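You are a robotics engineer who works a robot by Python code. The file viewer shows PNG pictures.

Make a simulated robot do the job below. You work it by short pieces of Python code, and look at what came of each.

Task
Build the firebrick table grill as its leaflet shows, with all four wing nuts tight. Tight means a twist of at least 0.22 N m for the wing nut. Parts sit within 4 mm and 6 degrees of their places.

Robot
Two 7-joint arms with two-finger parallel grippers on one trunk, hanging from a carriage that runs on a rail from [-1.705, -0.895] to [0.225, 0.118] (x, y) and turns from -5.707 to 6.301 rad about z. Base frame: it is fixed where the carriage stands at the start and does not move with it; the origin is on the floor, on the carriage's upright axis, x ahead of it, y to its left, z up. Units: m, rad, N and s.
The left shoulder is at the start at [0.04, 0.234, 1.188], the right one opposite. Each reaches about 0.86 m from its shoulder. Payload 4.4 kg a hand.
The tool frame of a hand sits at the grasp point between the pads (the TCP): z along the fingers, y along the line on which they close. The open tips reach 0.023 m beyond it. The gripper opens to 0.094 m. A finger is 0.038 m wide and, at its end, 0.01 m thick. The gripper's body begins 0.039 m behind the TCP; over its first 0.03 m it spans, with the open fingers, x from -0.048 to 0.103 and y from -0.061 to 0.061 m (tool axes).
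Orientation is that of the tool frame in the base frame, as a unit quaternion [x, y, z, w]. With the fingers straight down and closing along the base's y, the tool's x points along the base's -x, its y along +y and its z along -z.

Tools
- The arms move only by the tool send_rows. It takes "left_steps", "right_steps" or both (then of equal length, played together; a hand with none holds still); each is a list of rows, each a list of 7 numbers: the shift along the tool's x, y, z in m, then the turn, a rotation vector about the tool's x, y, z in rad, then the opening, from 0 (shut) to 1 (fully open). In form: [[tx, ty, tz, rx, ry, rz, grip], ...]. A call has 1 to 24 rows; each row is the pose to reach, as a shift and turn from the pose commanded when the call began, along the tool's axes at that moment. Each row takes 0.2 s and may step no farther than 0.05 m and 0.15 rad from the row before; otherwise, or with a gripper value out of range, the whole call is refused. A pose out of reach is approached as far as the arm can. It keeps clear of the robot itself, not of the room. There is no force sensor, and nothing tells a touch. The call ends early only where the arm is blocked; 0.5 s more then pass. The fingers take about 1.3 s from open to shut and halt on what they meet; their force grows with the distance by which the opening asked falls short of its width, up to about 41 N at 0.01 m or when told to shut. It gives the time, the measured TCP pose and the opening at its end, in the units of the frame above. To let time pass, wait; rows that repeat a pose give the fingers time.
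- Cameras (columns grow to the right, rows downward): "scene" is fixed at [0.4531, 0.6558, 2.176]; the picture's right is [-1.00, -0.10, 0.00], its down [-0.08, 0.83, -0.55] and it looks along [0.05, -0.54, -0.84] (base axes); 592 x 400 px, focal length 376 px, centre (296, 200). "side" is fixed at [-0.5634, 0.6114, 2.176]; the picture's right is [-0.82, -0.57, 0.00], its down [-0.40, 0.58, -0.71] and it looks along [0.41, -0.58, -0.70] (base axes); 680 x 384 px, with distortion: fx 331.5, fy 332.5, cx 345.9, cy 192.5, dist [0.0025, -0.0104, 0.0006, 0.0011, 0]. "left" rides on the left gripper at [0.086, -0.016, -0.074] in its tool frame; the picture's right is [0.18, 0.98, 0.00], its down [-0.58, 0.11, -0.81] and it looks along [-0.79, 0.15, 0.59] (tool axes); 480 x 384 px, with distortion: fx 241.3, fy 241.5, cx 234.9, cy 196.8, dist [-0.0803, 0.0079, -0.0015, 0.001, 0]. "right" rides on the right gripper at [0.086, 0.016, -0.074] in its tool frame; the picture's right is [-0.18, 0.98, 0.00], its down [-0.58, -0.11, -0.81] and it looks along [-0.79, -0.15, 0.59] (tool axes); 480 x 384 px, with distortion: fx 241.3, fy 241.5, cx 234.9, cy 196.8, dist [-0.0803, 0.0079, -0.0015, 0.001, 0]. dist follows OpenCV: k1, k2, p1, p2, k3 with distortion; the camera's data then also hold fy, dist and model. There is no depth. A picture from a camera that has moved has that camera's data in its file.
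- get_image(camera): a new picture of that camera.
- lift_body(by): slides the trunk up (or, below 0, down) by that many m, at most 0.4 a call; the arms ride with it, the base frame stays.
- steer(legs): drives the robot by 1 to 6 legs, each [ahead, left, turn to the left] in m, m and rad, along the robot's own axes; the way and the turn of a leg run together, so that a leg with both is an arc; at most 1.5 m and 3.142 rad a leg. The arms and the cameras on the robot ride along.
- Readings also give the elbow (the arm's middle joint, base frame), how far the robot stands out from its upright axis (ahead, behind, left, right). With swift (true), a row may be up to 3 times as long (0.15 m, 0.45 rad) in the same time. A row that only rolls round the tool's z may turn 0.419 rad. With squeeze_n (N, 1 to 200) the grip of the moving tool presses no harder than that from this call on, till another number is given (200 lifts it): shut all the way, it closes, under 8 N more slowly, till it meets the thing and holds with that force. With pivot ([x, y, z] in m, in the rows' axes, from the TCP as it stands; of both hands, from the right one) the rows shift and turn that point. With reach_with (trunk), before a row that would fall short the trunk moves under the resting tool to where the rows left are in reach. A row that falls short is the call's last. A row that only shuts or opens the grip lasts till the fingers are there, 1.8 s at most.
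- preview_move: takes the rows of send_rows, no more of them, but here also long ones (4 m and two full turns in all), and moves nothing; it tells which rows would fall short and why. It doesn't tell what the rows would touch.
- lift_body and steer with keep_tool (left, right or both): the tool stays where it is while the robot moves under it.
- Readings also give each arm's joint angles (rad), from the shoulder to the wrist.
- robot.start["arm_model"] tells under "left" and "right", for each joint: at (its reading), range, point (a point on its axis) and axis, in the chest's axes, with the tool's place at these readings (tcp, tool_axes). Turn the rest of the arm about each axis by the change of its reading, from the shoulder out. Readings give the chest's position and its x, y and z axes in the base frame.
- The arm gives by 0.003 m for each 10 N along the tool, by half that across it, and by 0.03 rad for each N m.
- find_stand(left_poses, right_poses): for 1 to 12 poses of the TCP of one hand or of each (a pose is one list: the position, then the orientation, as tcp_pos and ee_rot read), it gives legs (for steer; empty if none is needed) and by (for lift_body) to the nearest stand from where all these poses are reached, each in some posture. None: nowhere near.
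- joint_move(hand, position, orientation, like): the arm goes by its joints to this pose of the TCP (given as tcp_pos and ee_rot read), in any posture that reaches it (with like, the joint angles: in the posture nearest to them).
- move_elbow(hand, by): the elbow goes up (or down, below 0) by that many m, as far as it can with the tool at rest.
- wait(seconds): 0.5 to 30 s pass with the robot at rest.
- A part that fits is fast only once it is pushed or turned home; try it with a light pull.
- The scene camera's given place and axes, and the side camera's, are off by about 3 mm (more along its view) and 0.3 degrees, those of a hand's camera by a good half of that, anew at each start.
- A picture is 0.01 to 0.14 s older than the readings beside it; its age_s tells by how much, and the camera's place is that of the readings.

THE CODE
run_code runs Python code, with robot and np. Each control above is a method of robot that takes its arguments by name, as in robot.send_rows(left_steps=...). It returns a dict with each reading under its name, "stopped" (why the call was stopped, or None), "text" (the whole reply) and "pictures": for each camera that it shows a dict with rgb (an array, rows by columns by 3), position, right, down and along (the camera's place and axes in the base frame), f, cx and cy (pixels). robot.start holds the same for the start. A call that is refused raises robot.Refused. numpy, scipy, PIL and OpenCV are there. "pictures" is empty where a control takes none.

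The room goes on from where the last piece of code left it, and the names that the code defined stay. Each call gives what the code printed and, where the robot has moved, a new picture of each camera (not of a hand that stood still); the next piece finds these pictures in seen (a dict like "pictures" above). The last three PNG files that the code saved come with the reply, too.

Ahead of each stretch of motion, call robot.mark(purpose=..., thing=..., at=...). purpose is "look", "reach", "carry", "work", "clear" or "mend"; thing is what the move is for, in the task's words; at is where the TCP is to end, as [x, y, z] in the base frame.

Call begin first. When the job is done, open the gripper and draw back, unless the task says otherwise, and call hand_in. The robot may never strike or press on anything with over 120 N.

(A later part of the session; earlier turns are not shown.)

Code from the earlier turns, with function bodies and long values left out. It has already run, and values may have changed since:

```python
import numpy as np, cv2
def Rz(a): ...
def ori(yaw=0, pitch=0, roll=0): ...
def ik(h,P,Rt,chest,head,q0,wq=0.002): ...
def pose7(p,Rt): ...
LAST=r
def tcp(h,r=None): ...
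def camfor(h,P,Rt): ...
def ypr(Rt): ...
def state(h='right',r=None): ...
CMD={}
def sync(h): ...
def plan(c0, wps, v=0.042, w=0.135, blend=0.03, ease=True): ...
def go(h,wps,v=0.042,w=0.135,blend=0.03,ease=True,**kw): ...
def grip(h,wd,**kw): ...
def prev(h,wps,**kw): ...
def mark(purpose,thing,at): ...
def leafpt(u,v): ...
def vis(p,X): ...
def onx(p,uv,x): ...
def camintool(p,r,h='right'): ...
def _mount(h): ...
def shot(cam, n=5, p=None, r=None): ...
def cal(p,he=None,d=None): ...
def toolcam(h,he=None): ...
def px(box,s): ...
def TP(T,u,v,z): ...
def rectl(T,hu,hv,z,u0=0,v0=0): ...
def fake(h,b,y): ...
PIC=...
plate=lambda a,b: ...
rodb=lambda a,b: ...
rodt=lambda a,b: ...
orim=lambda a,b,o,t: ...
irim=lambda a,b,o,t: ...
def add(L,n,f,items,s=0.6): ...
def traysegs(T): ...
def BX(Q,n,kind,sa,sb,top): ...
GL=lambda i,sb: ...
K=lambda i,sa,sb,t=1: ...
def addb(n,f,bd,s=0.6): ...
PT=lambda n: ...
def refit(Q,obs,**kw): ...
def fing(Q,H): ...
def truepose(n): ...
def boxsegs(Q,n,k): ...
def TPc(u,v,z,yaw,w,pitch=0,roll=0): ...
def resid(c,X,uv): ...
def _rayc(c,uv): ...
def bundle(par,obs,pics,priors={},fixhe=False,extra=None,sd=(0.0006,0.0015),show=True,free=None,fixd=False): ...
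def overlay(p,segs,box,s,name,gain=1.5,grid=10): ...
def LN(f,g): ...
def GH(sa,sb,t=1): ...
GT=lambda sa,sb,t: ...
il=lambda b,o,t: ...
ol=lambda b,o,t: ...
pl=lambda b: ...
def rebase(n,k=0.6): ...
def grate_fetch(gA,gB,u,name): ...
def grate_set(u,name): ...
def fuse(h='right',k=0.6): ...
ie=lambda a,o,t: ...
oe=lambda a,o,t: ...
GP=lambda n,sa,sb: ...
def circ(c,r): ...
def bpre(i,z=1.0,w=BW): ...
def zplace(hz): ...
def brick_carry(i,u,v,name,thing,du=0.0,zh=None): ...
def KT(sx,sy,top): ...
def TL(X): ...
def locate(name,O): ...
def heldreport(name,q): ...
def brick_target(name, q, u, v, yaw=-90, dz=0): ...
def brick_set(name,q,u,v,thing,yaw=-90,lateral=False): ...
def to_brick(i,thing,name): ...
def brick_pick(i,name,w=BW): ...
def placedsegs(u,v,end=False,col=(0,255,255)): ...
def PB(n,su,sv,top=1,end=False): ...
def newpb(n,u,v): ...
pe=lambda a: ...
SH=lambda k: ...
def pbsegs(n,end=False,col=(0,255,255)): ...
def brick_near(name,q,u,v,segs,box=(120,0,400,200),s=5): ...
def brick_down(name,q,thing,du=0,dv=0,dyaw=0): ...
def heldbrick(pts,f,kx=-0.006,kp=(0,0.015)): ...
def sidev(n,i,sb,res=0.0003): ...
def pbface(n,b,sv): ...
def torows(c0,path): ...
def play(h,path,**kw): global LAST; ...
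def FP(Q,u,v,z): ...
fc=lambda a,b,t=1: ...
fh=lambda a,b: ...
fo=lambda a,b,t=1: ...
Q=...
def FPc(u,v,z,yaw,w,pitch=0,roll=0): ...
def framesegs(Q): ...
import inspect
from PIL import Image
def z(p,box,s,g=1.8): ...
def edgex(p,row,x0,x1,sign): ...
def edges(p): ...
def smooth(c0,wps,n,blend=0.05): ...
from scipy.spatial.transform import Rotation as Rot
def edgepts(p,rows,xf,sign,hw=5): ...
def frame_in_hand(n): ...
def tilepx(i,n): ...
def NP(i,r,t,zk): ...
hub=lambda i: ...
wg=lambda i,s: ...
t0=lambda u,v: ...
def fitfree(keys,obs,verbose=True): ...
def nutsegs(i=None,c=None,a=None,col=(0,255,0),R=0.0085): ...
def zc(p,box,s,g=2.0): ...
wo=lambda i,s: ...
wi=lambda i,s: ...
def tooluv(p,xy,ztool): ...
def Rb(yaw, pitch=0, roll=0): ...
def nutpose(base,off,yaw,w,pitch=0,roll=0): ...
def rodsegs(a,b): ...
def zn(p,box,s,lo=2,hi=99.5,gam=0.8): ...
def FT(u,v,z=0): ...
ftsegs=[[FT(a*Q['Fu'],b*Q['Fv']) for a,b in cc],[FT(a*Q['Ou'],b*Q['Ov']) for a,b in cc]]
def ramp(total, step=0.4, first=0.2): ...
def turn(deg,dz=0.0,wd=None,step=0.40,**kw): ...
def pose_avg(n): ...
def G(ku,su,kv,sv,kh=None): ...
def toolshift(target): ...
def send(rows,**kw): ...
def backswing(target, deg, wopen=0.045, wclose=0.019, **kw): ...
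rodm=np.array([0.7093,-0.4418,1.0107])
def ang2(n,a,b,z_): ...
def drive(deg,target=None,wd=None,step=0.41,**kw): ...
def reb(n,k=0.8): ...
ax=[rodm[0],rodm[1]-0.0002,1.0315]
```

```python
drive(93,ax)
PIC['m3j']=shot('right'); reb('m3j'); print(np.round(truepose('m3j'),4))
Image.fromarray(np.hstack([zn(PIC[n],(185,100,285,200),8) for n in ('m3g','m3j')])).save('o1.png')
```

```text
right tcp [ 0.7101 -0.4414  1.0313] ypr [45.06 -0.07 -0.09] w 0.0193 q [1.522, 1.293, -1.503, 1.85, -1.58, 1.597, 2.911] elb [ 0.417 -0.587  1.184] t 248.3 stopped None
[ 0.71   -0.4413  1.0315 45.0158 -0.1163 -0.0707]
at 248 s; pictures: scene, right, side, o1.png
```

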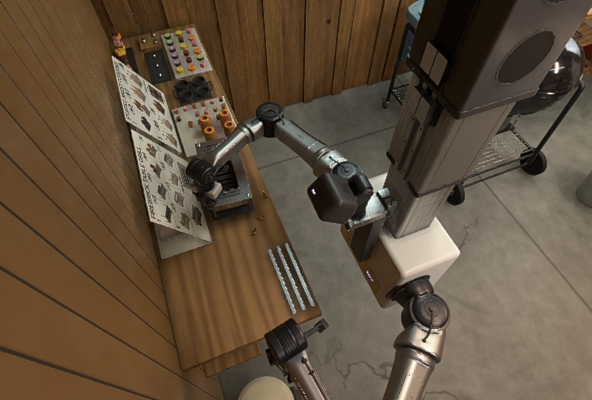

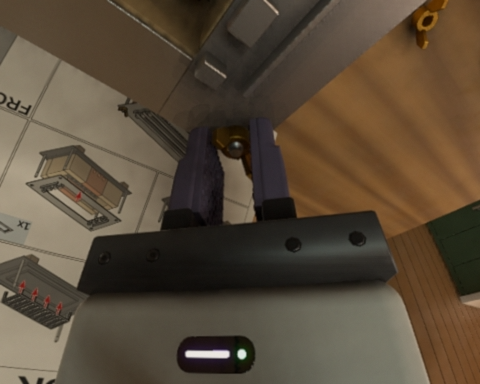

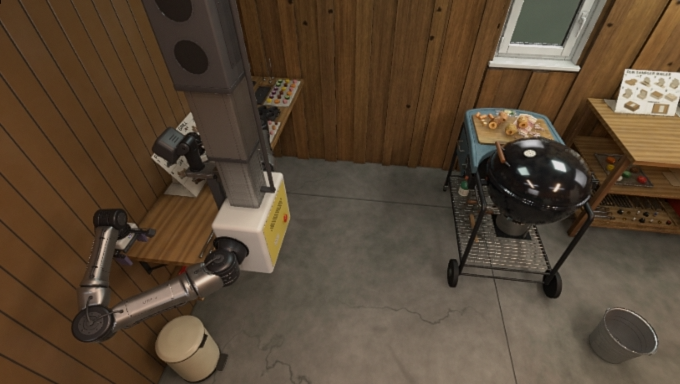

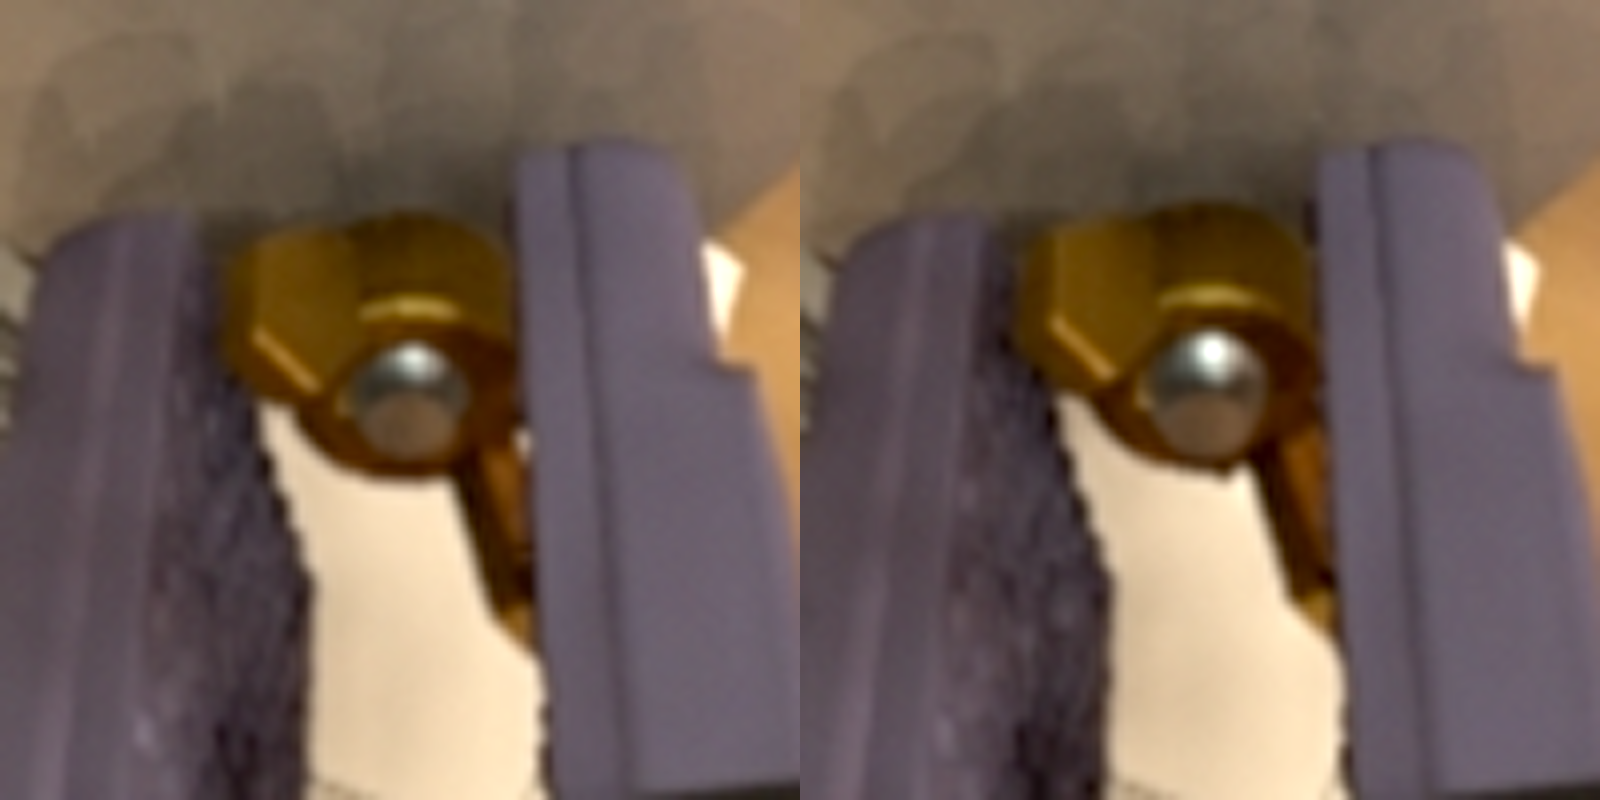

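```python
backswing(ax,333)
PIC['m3k']=shot('right'); reb('m3k')
tot=1050
for dd in (110,55,55,55,58):
    if LAST['right_width']>0.0215: break
    drive(dd,ax); tot+=dd; print('total',tot)
PIC['m3l']=shot('right'); reb('m3l'); print(np.round(truepose('m3l'),4),CMD['right'][3])
Image.fromarray(np.hstack([zn(PIC[n],(185,100,285,200),8) for n in ('m3k','m3l')])).save('o1.png')
```

```text
right tcp [ 0.7087 -0.4423  1.0321] ypr [18.1   0.21 -0.09] w 0.0199 q [1.518, 1.299, -1.501, 1.855, -1.581, 1.59, -2.904] elb [ 0.416 -0.587  1.186] t 255.3 stopped None
right tcp [ 0.709  -0.4423  1.0325] ypr [-91.96   0.29   0.18] w 0.0192 q [1.513, 1.297, -1.492, 1.855, -1.587, 1.595, -0.979] elb [ 0.415 -0.587  1.188] t 257.1 stopped None
total 1160
right tcp [ 0.7093 -0.4418  1.0317] ypr [-146.87    0.17    0.3 ] w 0.0192 q [1.52, 1.293, -1.503, 1.85, -1.583, 1.597, -0.023] elb [ 0.415 -0.586  1.187] t 258.4 stopped None
total 1215
right tcp [ 0.709  -0.4418  1.0314] ypr [157.92  -0.33   0.25] w 0.0193 q [1.543, 1.295, -1.531, 1.855, -1.58, 1.587, 0.941] elb [ 0.415 -0.586  1.186] t 259.6 stopped None
total 1270
right tcp [ 0.7088 -0.4415  1.0315] ypr [102.87  -0.35   0.22] w 0.0193 q [1.545, 1.295, -1.534, 1.852, -1.578, 1.588, 1.901] elb [ 0.417 -0.582  1.189] t 260.7 stopped None
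total 1325
right tcp [ 0.711  -0.4415  1.0305] ypr [45.22 -0.3  -0.21] w 0.0192 q [1.508, 1.292, -1.489, 1.85, -1.587, 1.6, 2.908] elb [ 0.418 -0.585  1.187] t 261.8 stopped None
total 1383
[ 0.7099 -0.4413  1.0312 45.2389 -0.2655 -0.2112] -315.0
at 262 s; pictures: scene, side, o1.png
```

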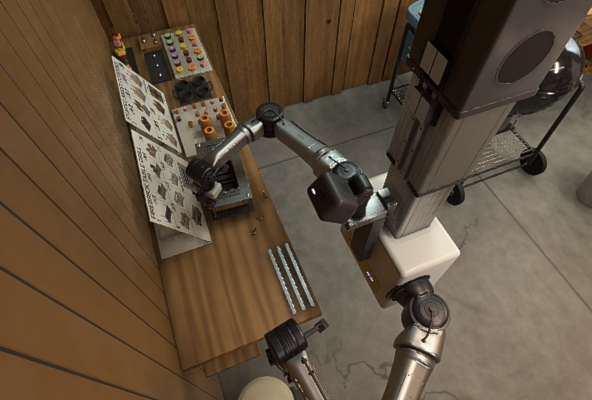

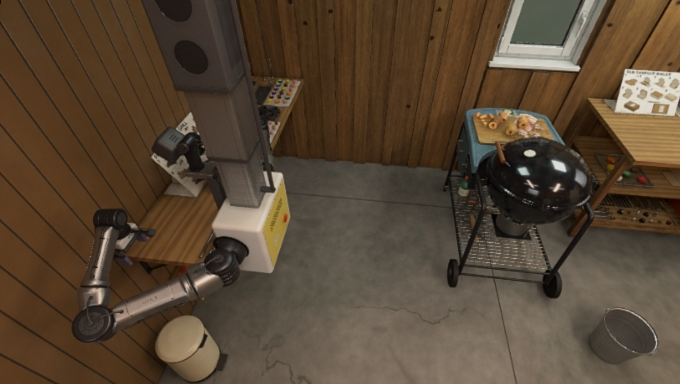

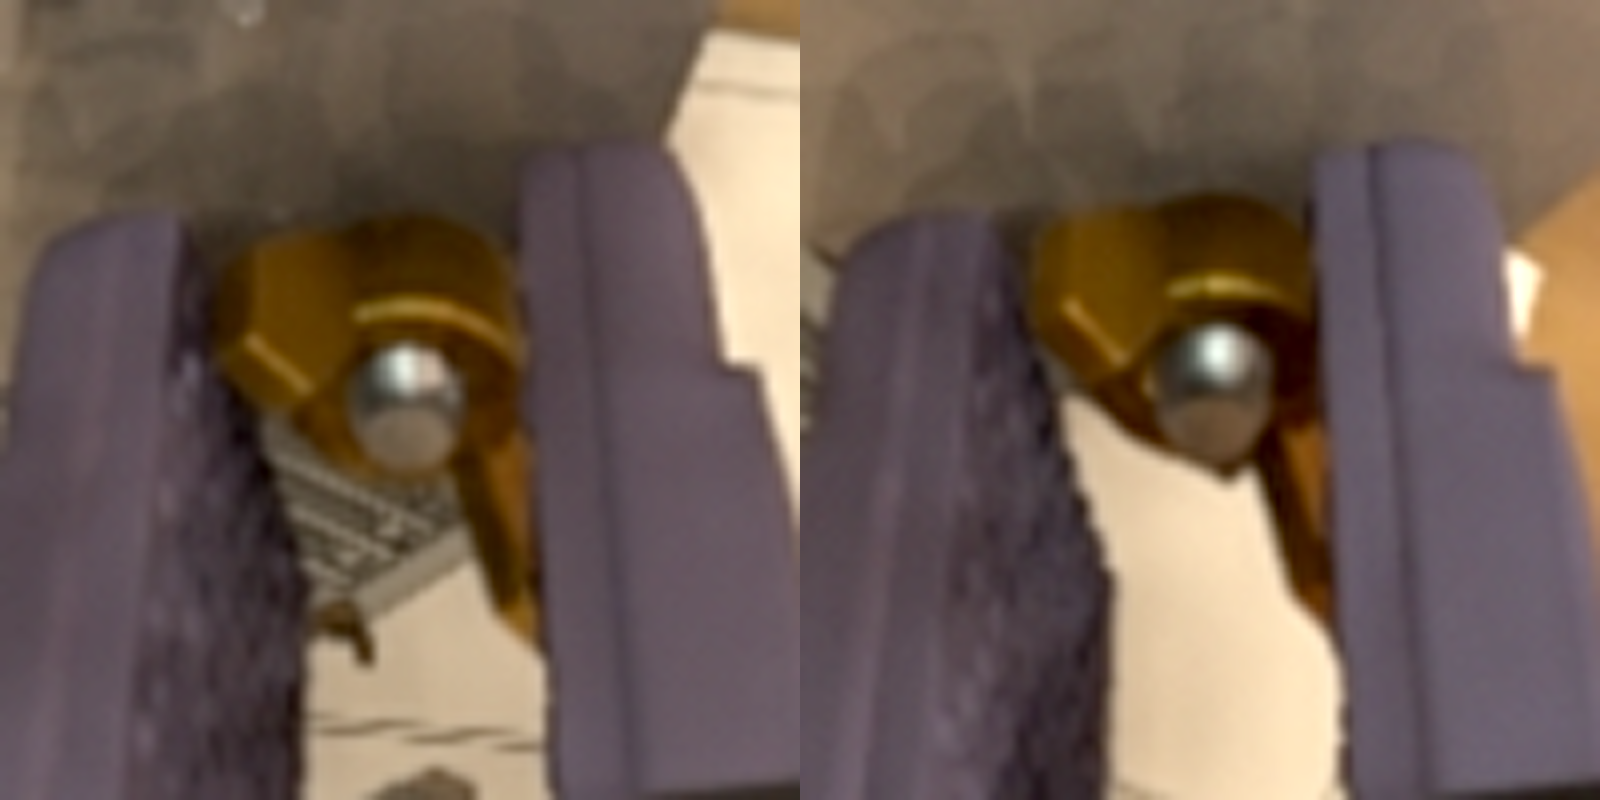

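```python
def lag():
    y=ypr(Rot.from_quat(LAST['right_ee_rot']).as_matrix())[0] if True else 0
    return (y-CMD['right'][3]+180)%360-180
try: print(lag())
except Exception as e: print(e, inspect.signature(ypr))
backswing(ax,182)
PIC['m3m']=shot('right'); reb('m3m'); l0=(truepose('m3m')[3]-CMD['right'][3]+180)%360-180; print('l0',l0)
tot=1381
for dd in (32,30,30,30,30,30):
    drive(dd,ax); tot+=dd; print('total',tot,'lag',round(lag(),2))
    if LAST['right_width']>0.0205 or lag()>0.6: break
PIC['m3n']=shot('right'); print(np.round(truepose('m3n'),4),CMD['right'][3])
Image.fromarray(np.hstack([zn(PIC[n],(185,100,285,200),8) for n in ('m3m','m3n')])).save('o1.png')
```

```text
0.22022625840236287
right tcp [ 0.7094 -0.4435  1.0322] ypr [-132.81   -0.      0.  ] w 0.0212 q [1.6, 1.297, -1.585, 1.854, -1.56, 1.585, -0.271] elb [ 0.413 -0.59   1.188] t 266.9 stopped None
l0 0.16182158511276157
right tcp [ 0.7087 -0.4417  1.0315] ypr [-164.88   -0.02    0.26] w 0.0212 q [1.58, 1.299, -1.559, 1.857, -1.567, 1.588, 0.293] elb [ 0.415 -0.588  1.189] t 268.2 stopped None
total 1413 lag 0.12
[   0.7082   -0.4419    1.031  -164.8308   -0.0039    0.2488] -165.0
at 268 s; pictures: scene, right, side, o1.png
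```

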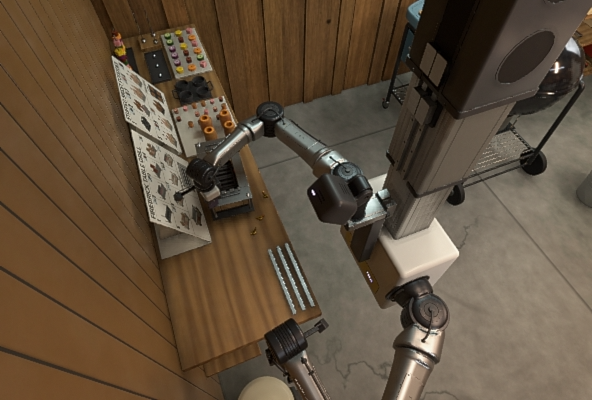

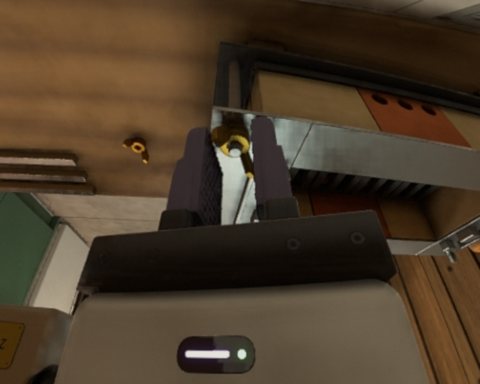

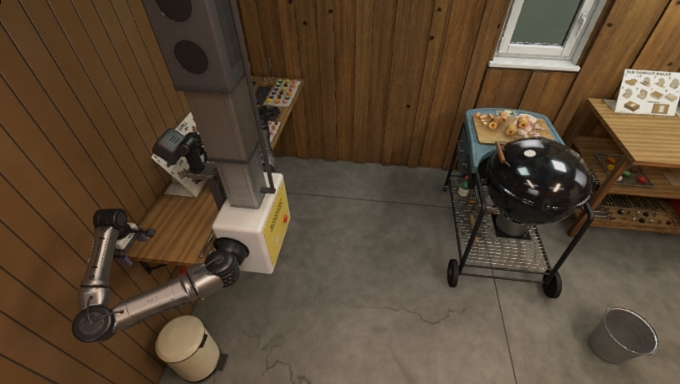

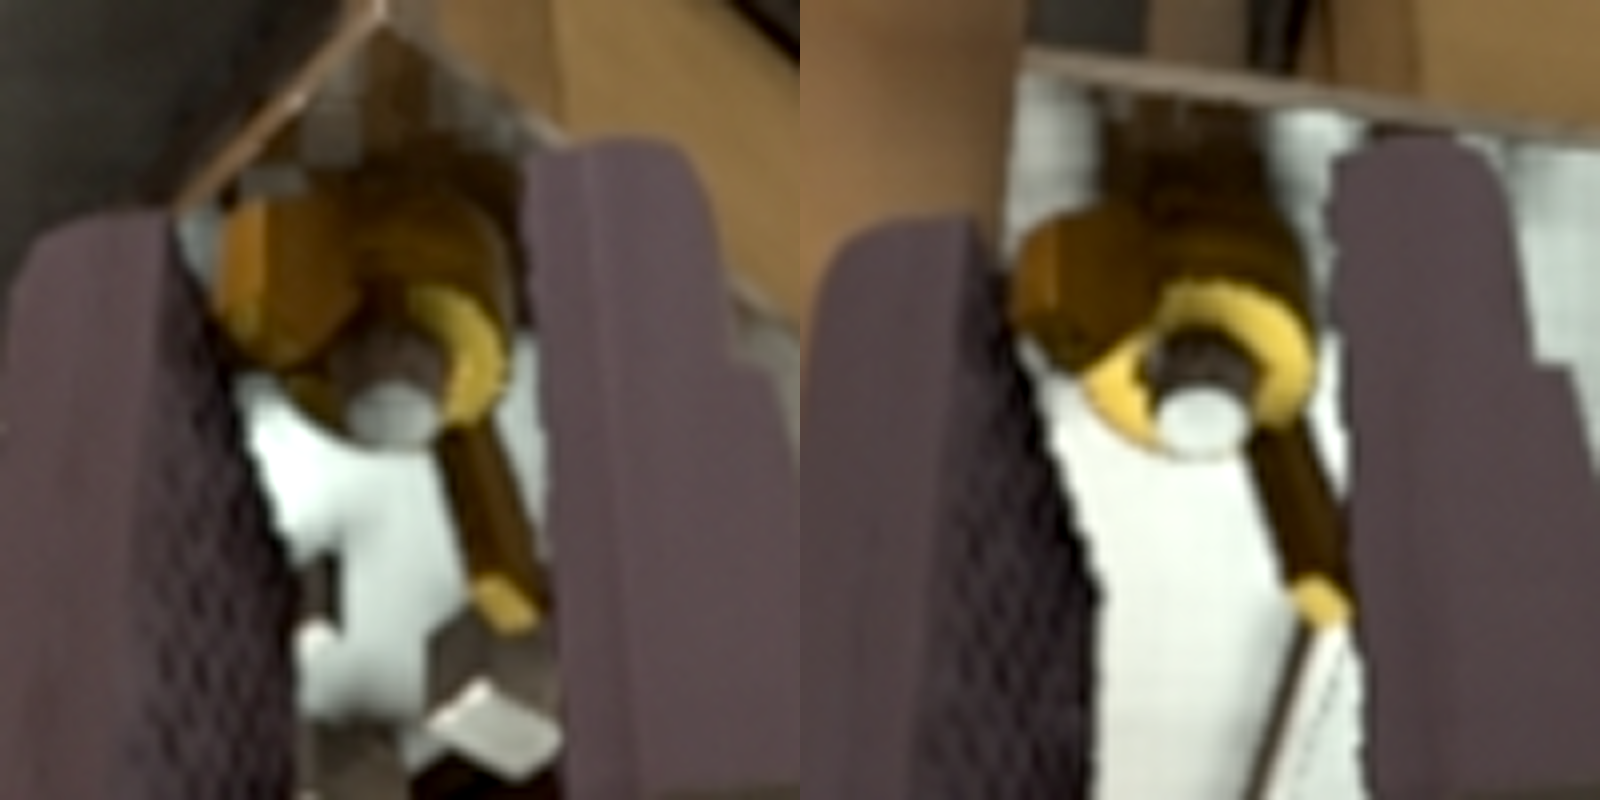

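```python
w0=LAST['right_width']
for dd in (30,30,30,30,30):
    drive(dd,ax); tot+=dd; print('total',tot,'lag',round(lag(),2))
    if LAST['right_width']>w0+0.0012 or lag()>0.55: break
PIC['m3o']=shot('right'); print(np.round(truepose('m3o'),4),CMD['right'][3])
Image.fromarray(np.hstack([zn(PIC[n],(185,100,285,200),8) for n in ('m3n','m3o')])).save('o1.png')
```

```text
right tcp [ 0.7091 -0.4414  1.0314] ypr [164.82   0.11  -0.01] w 0.0196 q [1.559, 1.297, -1.536, 1.855, -1.569, 1.595, 0.819] elb [ 0.417 -0.586  1.186] t 269.5 stopped None
total 1443 lag -0.18
right tcp [ 0.7078 -0.4412  1.0319] ypr [135.17  -0.     0.  ] w 0.0205 q [1.541, 1.297, -1.529, 1.855, -1.574, 1.587, 1.339] elb [ 0.416 -0.587  1.188] t 270.5 stopped None
total 1473 lag 0.17
right tcp [ 0.7081 -0.4413  1.0318] ypr [105.13   0.06   0.15] w 0.021 q [1.522, 1.295, -1.506, 1.854, -1.578, 1.593, 1.861] elb [ 0.419 -0.586  1.188] t 271.4 stopped None
total 1503 lag 0.13
right tcp [ 0.7081 -0.4413  1.0316] ypr [75.29  0.09  0.07] w 0.0215 q [1.543, 1.297, -1.532, 1.854, -1.574, 1.583, 2.382] elb [ 0.415 -0.589  1.19 ] t 272.4 stopped None
total 1533 lag 0.29
right tcp [ 0.7082 -0.4414  1.0315] ypr [45.47  0.25 -0.04] w 0.0215 q [1.524, 1.297, -1.508, 1.854, -1.58, 1.59, 2.901] elb [ 0.415 -0.588  1.186] t 273.3 stopped None
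total 1563 lag 0.47
[ 0.7083 -0.441   1.0311 45.5952  0.1553 -0.0283] -315.0
at 273 s; pictures: scene, right, side, o1.png
```

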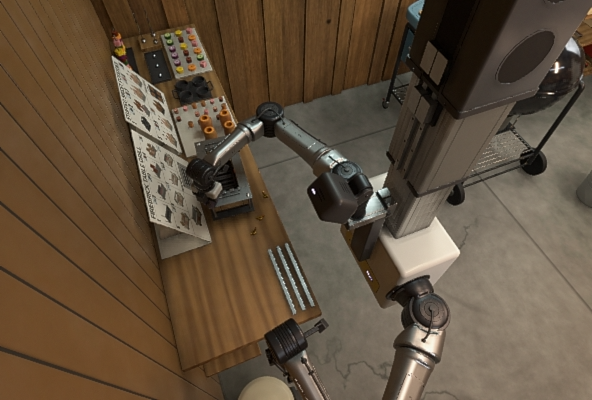

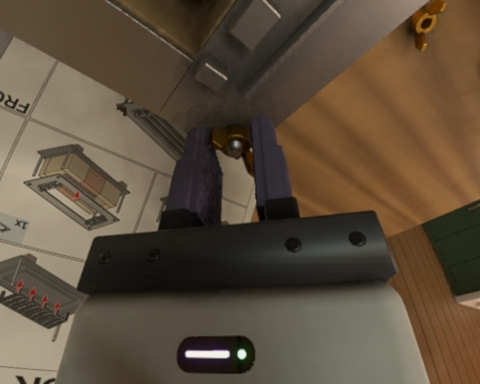

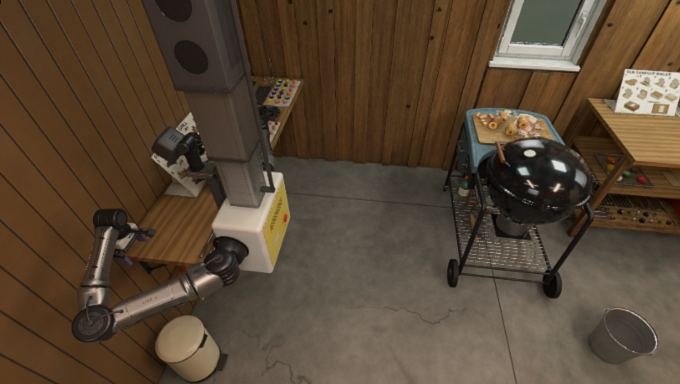

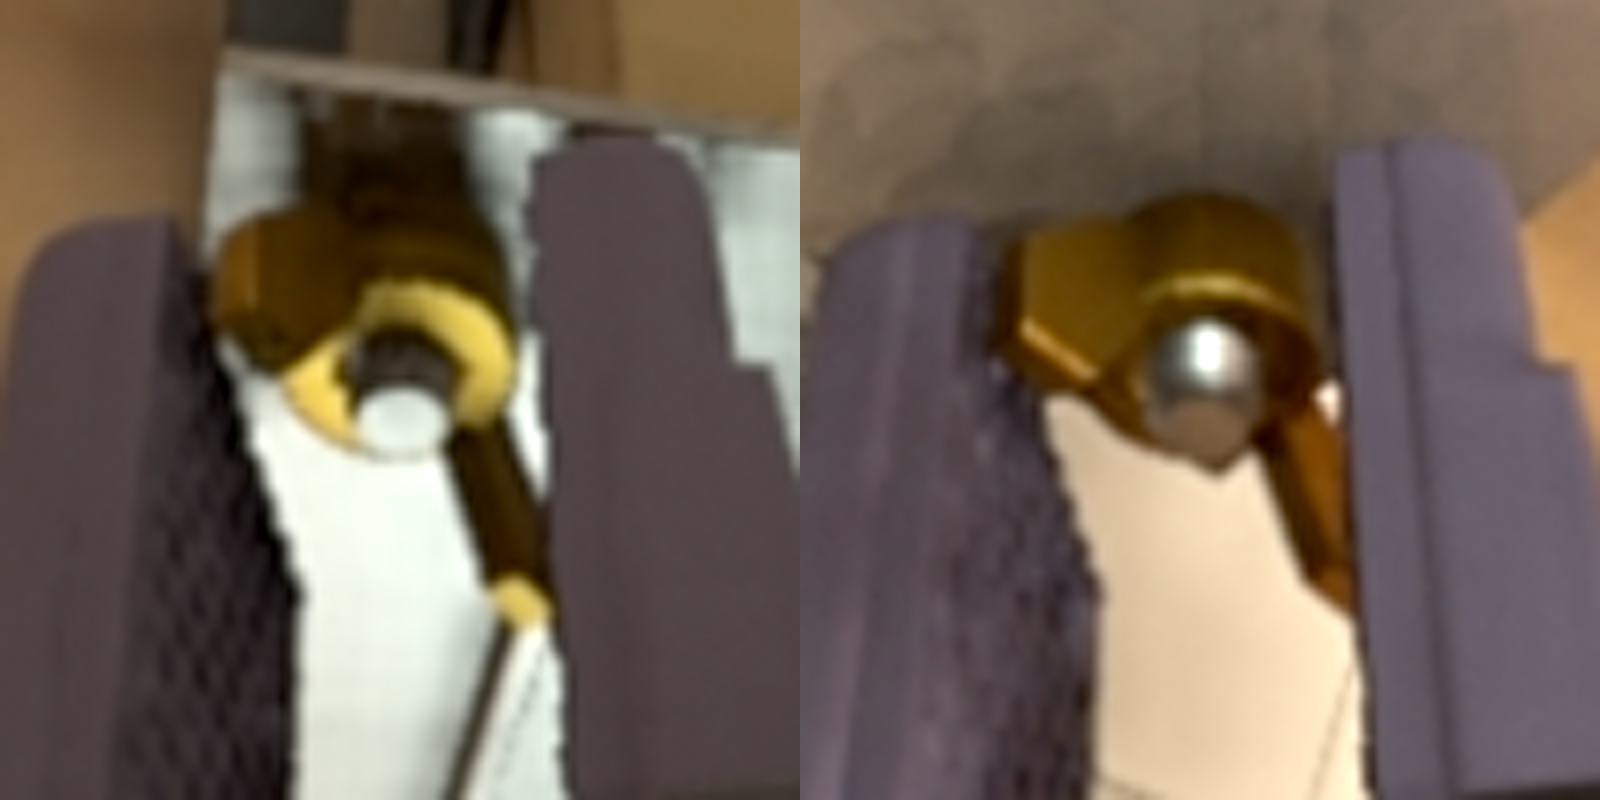

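```python
reb('m3o',0.5)
backswing(ax,174)
PIC['m3p']=shot('right'); reb('m3p',0.6); l0=(truepose('m3p')[3]-CMD['right'][3]+180)%360-180; print('l0',l0)
tot-=6
for dd in (31,25,25,25):
    drive(dd,ax,step=0.3); tot+=dd; print('total',tot,'lag',round(lag(),2))
    if LAST['right_width']>0.0235 or lag()-l0>0.8: break
PIC['m3q']=shot('right'); print(np.round(truepose('m3q'),4),CMD['right'][3])
Image.fromarray(np.hstack([zn(PIC[n],(185,100,285,200),8) for n in ('m3p','m3q')])).save('o1.png')
```

```text
right tcp [ 0.7099 -0.442   1.0303] ypr [-140.54   -0.      0.  ] w 0.0238 q [1.524, 1.297, -1.508, 1.854, -1.578, 1.59, -0.134] elb [ 0.415 -0.588  1.186] t 278.8 stopped None
l0 0.5068709555318947
right tcp [ 0.71   -0.4419  1.0303] ypr [-171.58   -0.07    0.14] w 0.0237 q [1.55, 1.295, -1.538, 1.854, -1.574, 1.585, 0.408] elb [ 0.415 -0.587  1.185] t 280.0 stopped None
total 1588 lag 0.42
[   0.7095   -0.4421    1.0308 -171.528    -0.034     0.1608] -172.0
at 280 s; pictures: scene, right, side, o1.png
```

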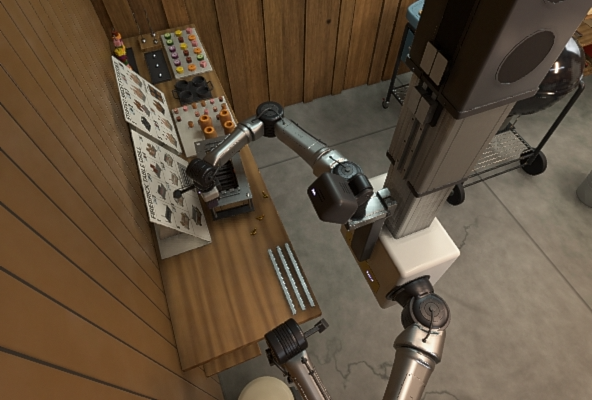

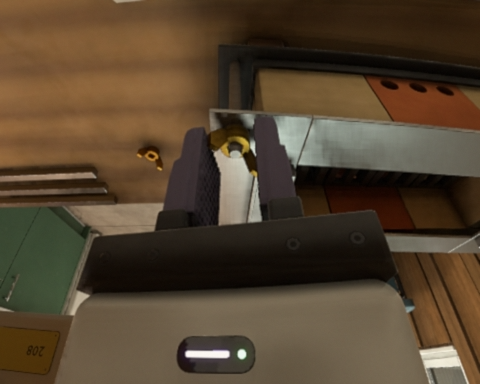

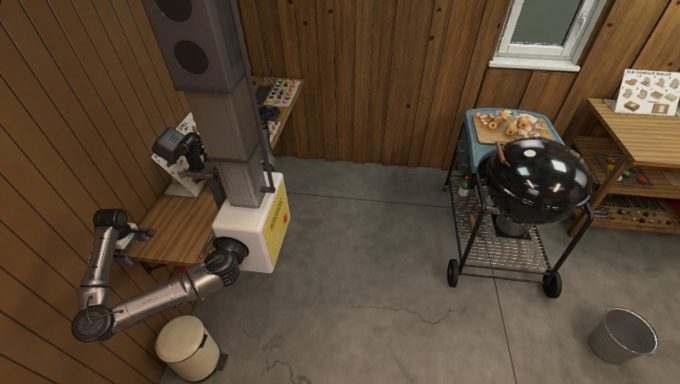

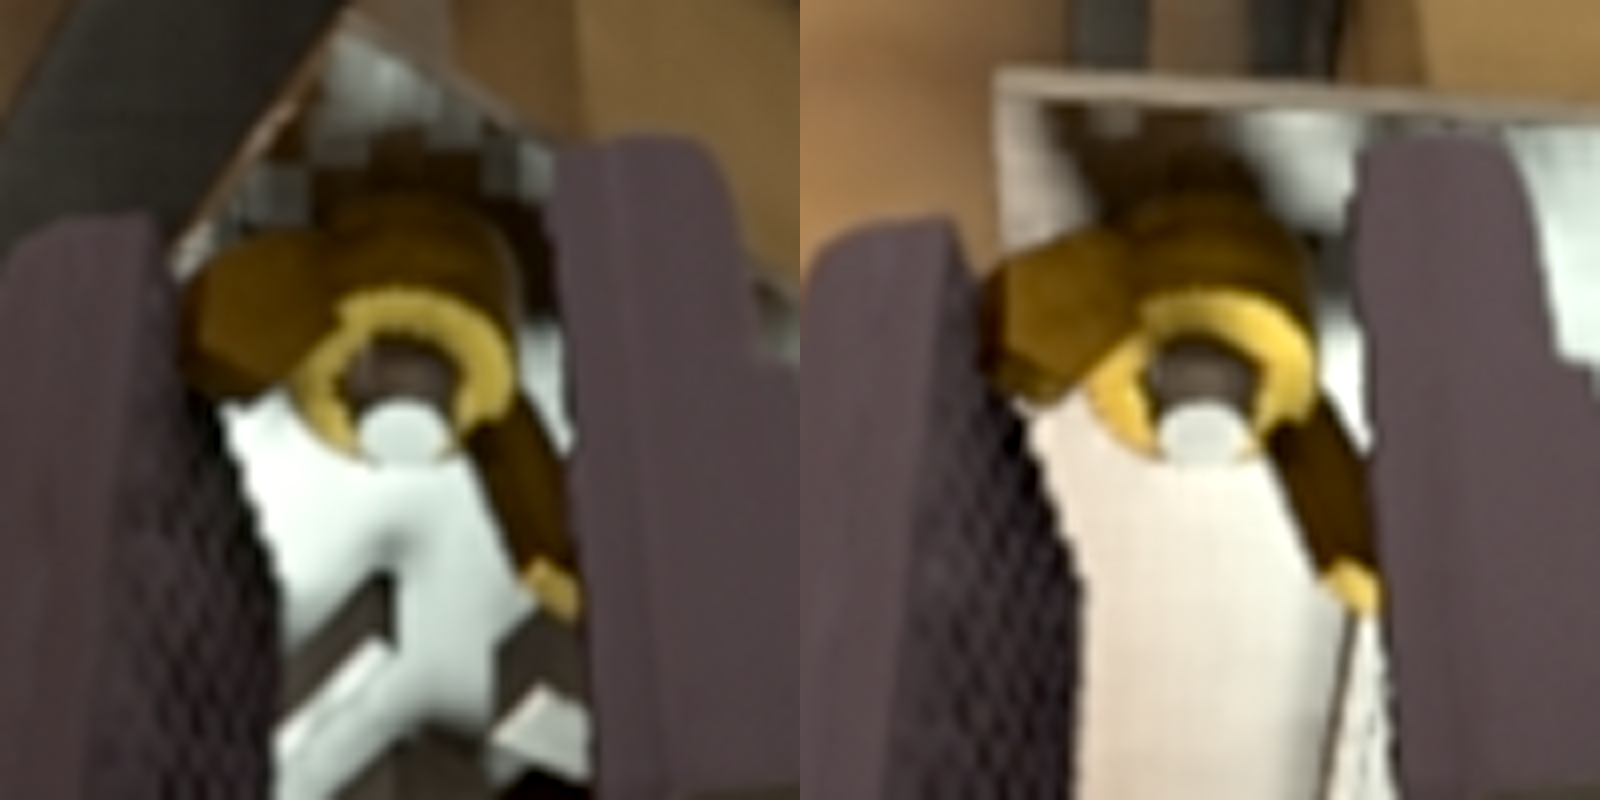

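```python
w0=LAST['right_width']
def lagm(n=4):
    v=[]
    for i in range(n):
        r=robot.get_image(camera='right'); v.append(ypr(Rot.from_quat(r['right_ee_rot']).as_matrix())[0] if 'right_ee_rot' in r else np.nan)
    return v
for dd in (25,25,25):
    drive(dd,ax,step=0.3); tot+=dd
    PIC['m3r']=shot('right'); lg=(truepose('m3r')[3]-CMD['right'][3]+180)%360-180
    print('total',tot,'lag',round(lag(),2),round(lg,2))
    if LAST['right_width']>w0+0.0012 or lg>0.85: break
Image.fromarray(np.hstack([zn(PIC[n],(185,100,285,200),8) for n in ('m3q','m3r')])).save('o1.png')
```

```text
right tcp [ 0.7101 -0.4419  1.0302] ypr [163.44  -0.     0.  ] w 0.0237 q [1.534, 1.295, -1.517, 1.85, -1.574, 1.592, 0.841] elb [ 0.415 -0.589  1.187] t 281.0 stopped None
total 1613 lag 0.44 0.51
right tcp [ 0.7088 -0.4433  1.0302] ypr [138.64  -0.     0.  ] w 0.0309 q [1.518, 1.295, -1.497, 1.85, -1.578, 1.597, 1.274] elb [ 0.417 -0.588  1.186] t 282.6 stopped None
total 1638 lag 0.64 0.62
at 283 s; pictures: scene, right, side, o1.png
```

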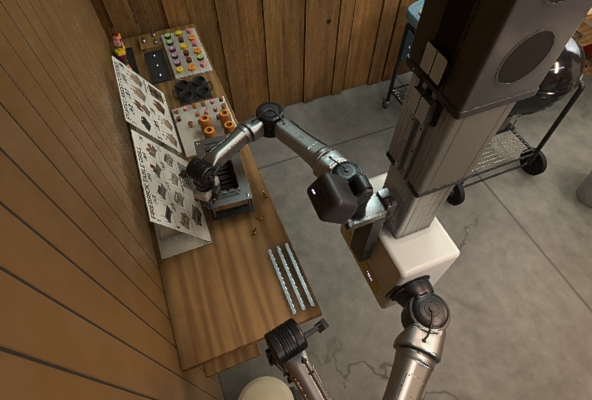

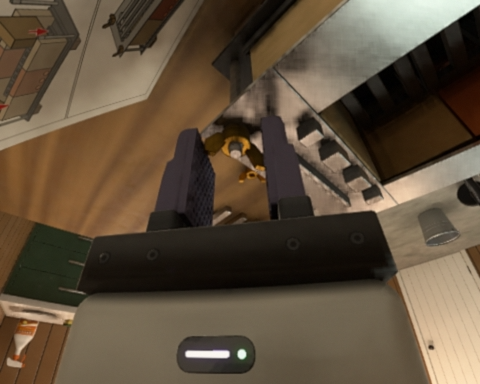

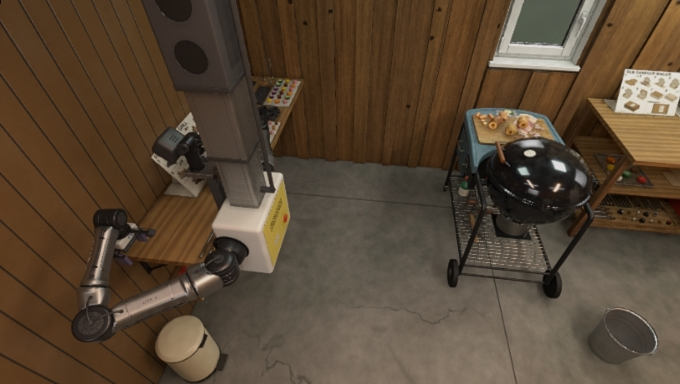

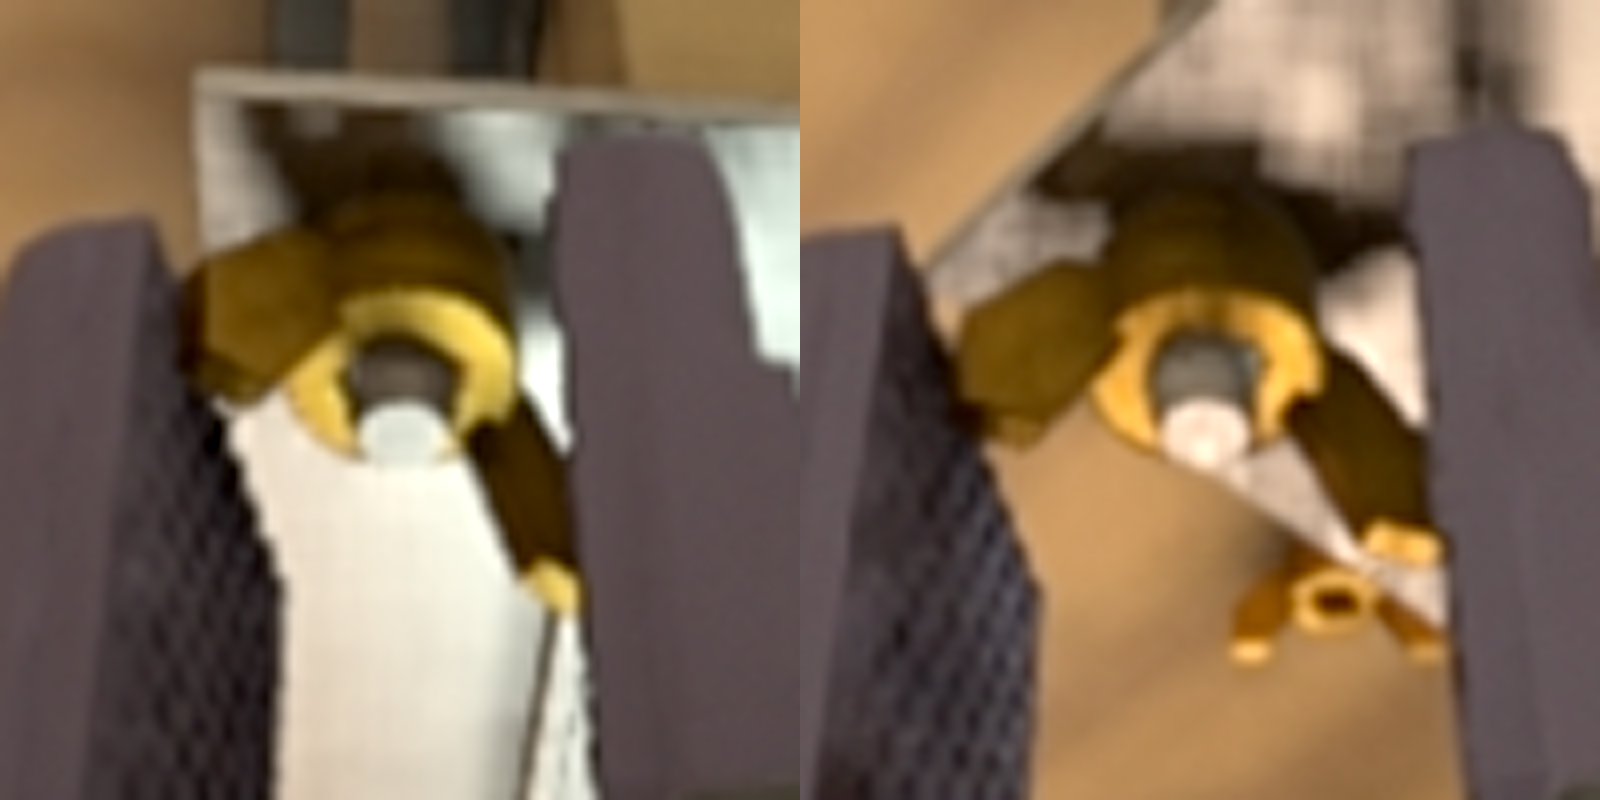

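```python
print(np.round(Rb(-82,0,3)[:,2],3),np.round(Rb(-82,3,0)[:,2],3),np.round(Rb(0,0,15)[:,2],3))
CH=None
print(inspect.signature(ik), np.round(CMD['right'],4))
print(robot.start['arm_model']['right'] if isinstance(robot.start['arm_model']['right'],str) else [ (j.get('range')) for j in robot.start['arm_model']['right']['joints']] if 'joints' in robot.start['arm_model']['right'] else robot.start['arm_model']['right'].keys())
```

```text
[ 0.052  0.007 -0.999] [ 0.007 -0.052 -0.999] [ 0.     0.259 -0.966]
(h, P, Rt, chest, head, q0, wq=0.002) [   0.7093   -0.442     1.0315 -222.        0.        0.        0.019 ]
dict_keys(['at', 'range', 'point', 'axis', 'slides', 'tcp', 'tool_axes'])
at 283 s; pictures: none, as the robot has not moved
```

```python
print(robot.start['arm_model']['right']['range'])
def mkpath(c0,wps,v=0.042,w=0.135,wroll=0.33,blend=0.03):
    # fine path, then cut into rows by the row limits (pure rolls may be longer); width changes in one step
    f=np.array([c0]+list(plan(np.array(c0),wps,v=0.001,w=0.004,blend=blend,ease=False)))
    cost=[0]
    for a,b in zip(f[:-1],f[1:]):
        d=b-a; tilt=np.radians(np.hypot(d[4],d[5])); yw=abs(np.radians(d[3]))
        rot=yw/wroll if (tilt<1e-9) else np.hypot(yw,tilt)/w
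        cost.append(cost[-1]+max(np.linalg.norm(d[:3])/v,rot,1e-6))
    cost=np.array(cost); T=cost[-1]; n=int(np.ceil(T+1.0)); ww=np.ones(n); ww[0]=0.5; ww[-1]=0.35
    if n>2: ww[-2]=0.8
    while T*ww.max()/ww.sum()>1: n+=1; ww=np.ones(n); ww[0]=0.5; ww[-1]=0.35; ww[-2]=0.8
    u=np.cumsum(ww)/ww.sum()*T
    P=np.array([[np.interp(x,cost,f[:,k]) for k in range(7)] for x in u]); P[-1]=wps[-1]
    return P
def checkrows(c0,P):
    Rs=[Rot.from_matrix(Rb(*p[3:6])) for p in [c0]+list(P)]; out=[]
    for a,b in zip(Rs[:-1],Rs[1:]):
        rv=(a.inv()*b).as_rotvec(); out.append((round(float(np.linalg.norm(rv[:2])),3),round(float(rv[2]),3)))
    return out
def pv(P):
    rows=torows('right',P) if len(inspect.signature(torows).parameters)==2 and list(inspect.signature(torows).parameters)[0]=='h' else torows(CMD['right'],P)
    return robot.preview_move(right_steps=[list(map(float,r)) for r in rows[:24]])['text']
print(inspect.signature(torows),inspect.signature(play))
c=CMD['right'].copy(); c[6]=0.045
n0=np.array([Q['n0A'],Q['n0B']])
wps=[[c[0],c[1],1.062,c[3],0,0,0.045],[0.60,-0.46,1.075,-140,0,0,0.045],[n0[0]-0.012,n0[1],1.05,-82,0,0,0.045],[n0[0]-0.008,n0[1],0.99,-82,0,2.5,0.045],[n0[0]-0.004,n0[1],0.937,-82,0,3,0.045]]
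P=mkpath(c,wps); P[:,6]=0.045; P[6:,6]=0.032
print(len(P),checkrows(c,P)); print(pv(P))
fin=[n0[0],n0[1],0.9066,-82,0,3,0.032]; print(pv(np.vstack([P,fin])))
```

```text
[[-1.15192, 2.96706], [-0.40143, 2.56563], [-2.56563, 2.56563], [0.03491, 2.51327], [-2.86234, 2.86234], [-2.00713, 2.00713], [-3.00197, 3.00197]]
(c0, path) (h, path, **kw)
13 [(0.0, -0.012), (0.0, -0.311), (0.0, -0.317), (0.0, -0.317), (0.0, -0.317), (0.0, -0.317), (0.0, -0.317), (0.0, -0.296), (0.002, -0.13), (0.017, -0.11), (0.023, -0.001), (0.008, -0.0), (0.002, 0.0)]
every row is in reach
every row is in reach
at 283 s; pictures: scene, side
```

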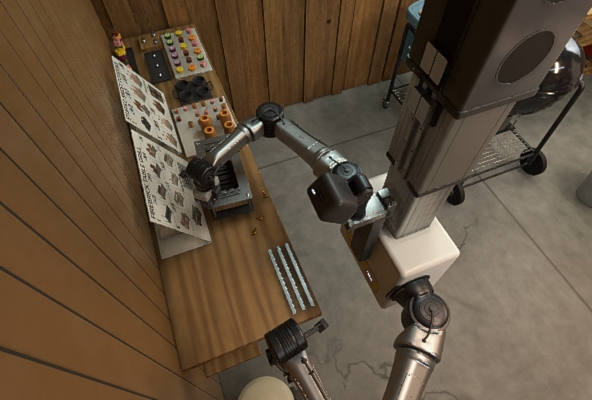

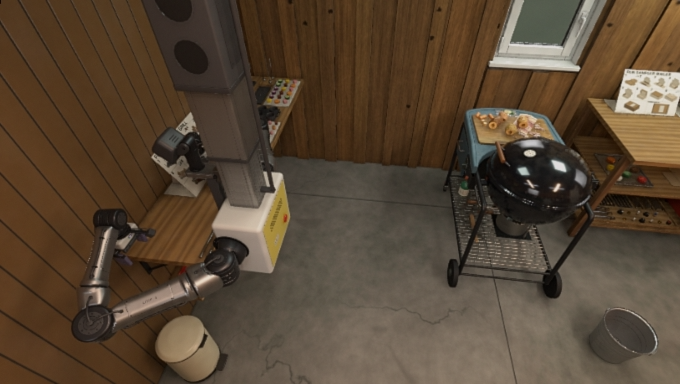

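```python
mark('clear','wing nut',[c[0],c[1],1.062])
grip('right',0.045)
PIC['m3s']=shot('right'); reb('m3s',0.8)
mark('reach','wing nut',fin[:3])
c=CMD['right'].copy(); wps[0][:2]=c[:2]
P=mkpath(c,wps); P[:,6]=0.045; P[6:,6]=0.032
play('right',P); state()
PIC['n0']=shot('right'); print('true',np.round(truepose('n0'),4))
overlay(PIC['n0'],nutsegs(0)+traysegs(Q)+ftsegs,(0,0,480,300),3,'o1.png')
overlay(PIC['n0'],nutsegs(0),(170,60,310,200),7,'o2.png')
Image.fromarray(np.hstack([zn(PIC[n],(185,100,285,200),8) for n in ('m3r','m3s')])).save('o3.png')
```

```text
right tcp [ 0.7091 -0.4418  1.0328] ypr [138.17  -0.     0.  ] w 0.045 q [1.52, 1.295, -1.496, 1.85, -1.578, 1.599, 1.285] elb [ 0.417 -0.588  1.186] t 284.2 stopped None
Traceback (most recent call last):
  File "code120", line 7, in <module>
    play('right',P); state()
    ~~~~^^^^^^^^^^^
  File "code66", line 7, in play
    r=robot.send_rows(**{h+'_steps':torows(CMD[h],part)},**kw); LAST=r
Refused: row 2 steps farther than a row can; nothing moved
at 284 s; pictures: scene, right, side
```

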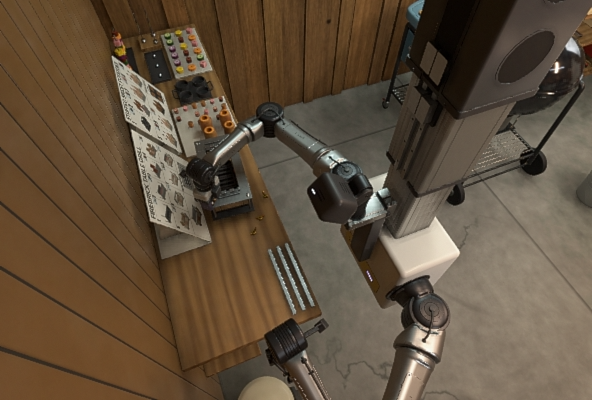

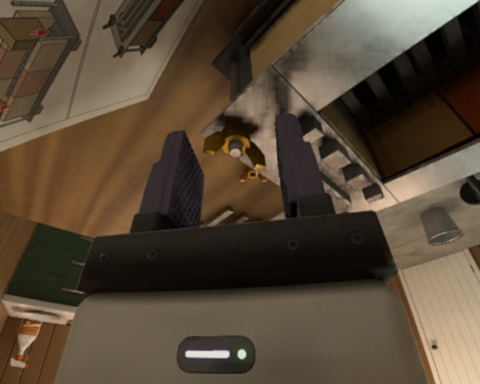

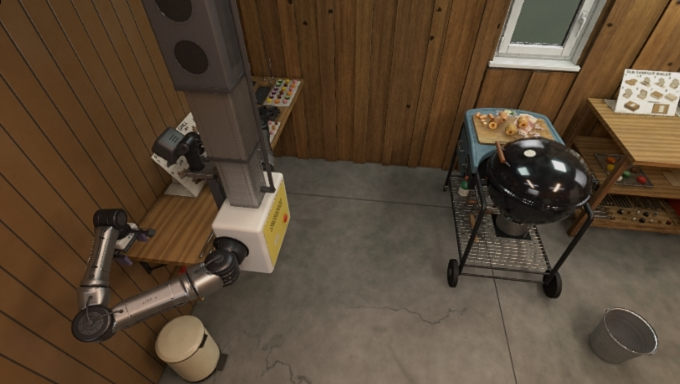

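```python
c=CMD['right'].copy()
P=mkpath(c,wps,wroll=0.143,w=0.143); P[:,6]=0.045; P[10:,6]=0.032; print(len(P))
play('right',P); state()
PIC['n0']=shot('right'); print('true',np.round(truepose('n0'),4))
overlay(PIC['n0'],nutsegs(0)+traysegs(Q)+ftsegs,(0,0,480,300),3,'o1.png')
overlay(PIC['n0'],nutsegs(0),(170,60,310,200),7,'o2.png')
Image.fromarray(np.hstack([zn(PIC[n],(185,100,285,200),8) for n in ('m3r','m3s')])).save('o3.png')
```

```text
22
right tcp [ 0.4919 -0.4786  0.9359] ypr [-81.85   0.07   3.13] w 0.0318 q [1.515, 1.901, -1.857, 2.358, -1.822, 1.269, -1.227] elb [ 0.189 -0.599  1.186] t 289.1 stopped None
true [  0.4918  -0.4788   0.9366 -81.8033   0.0441   3.1167]
at 289 s; pictures: scene, right, side, o1.png, o2.png, o3.png
```

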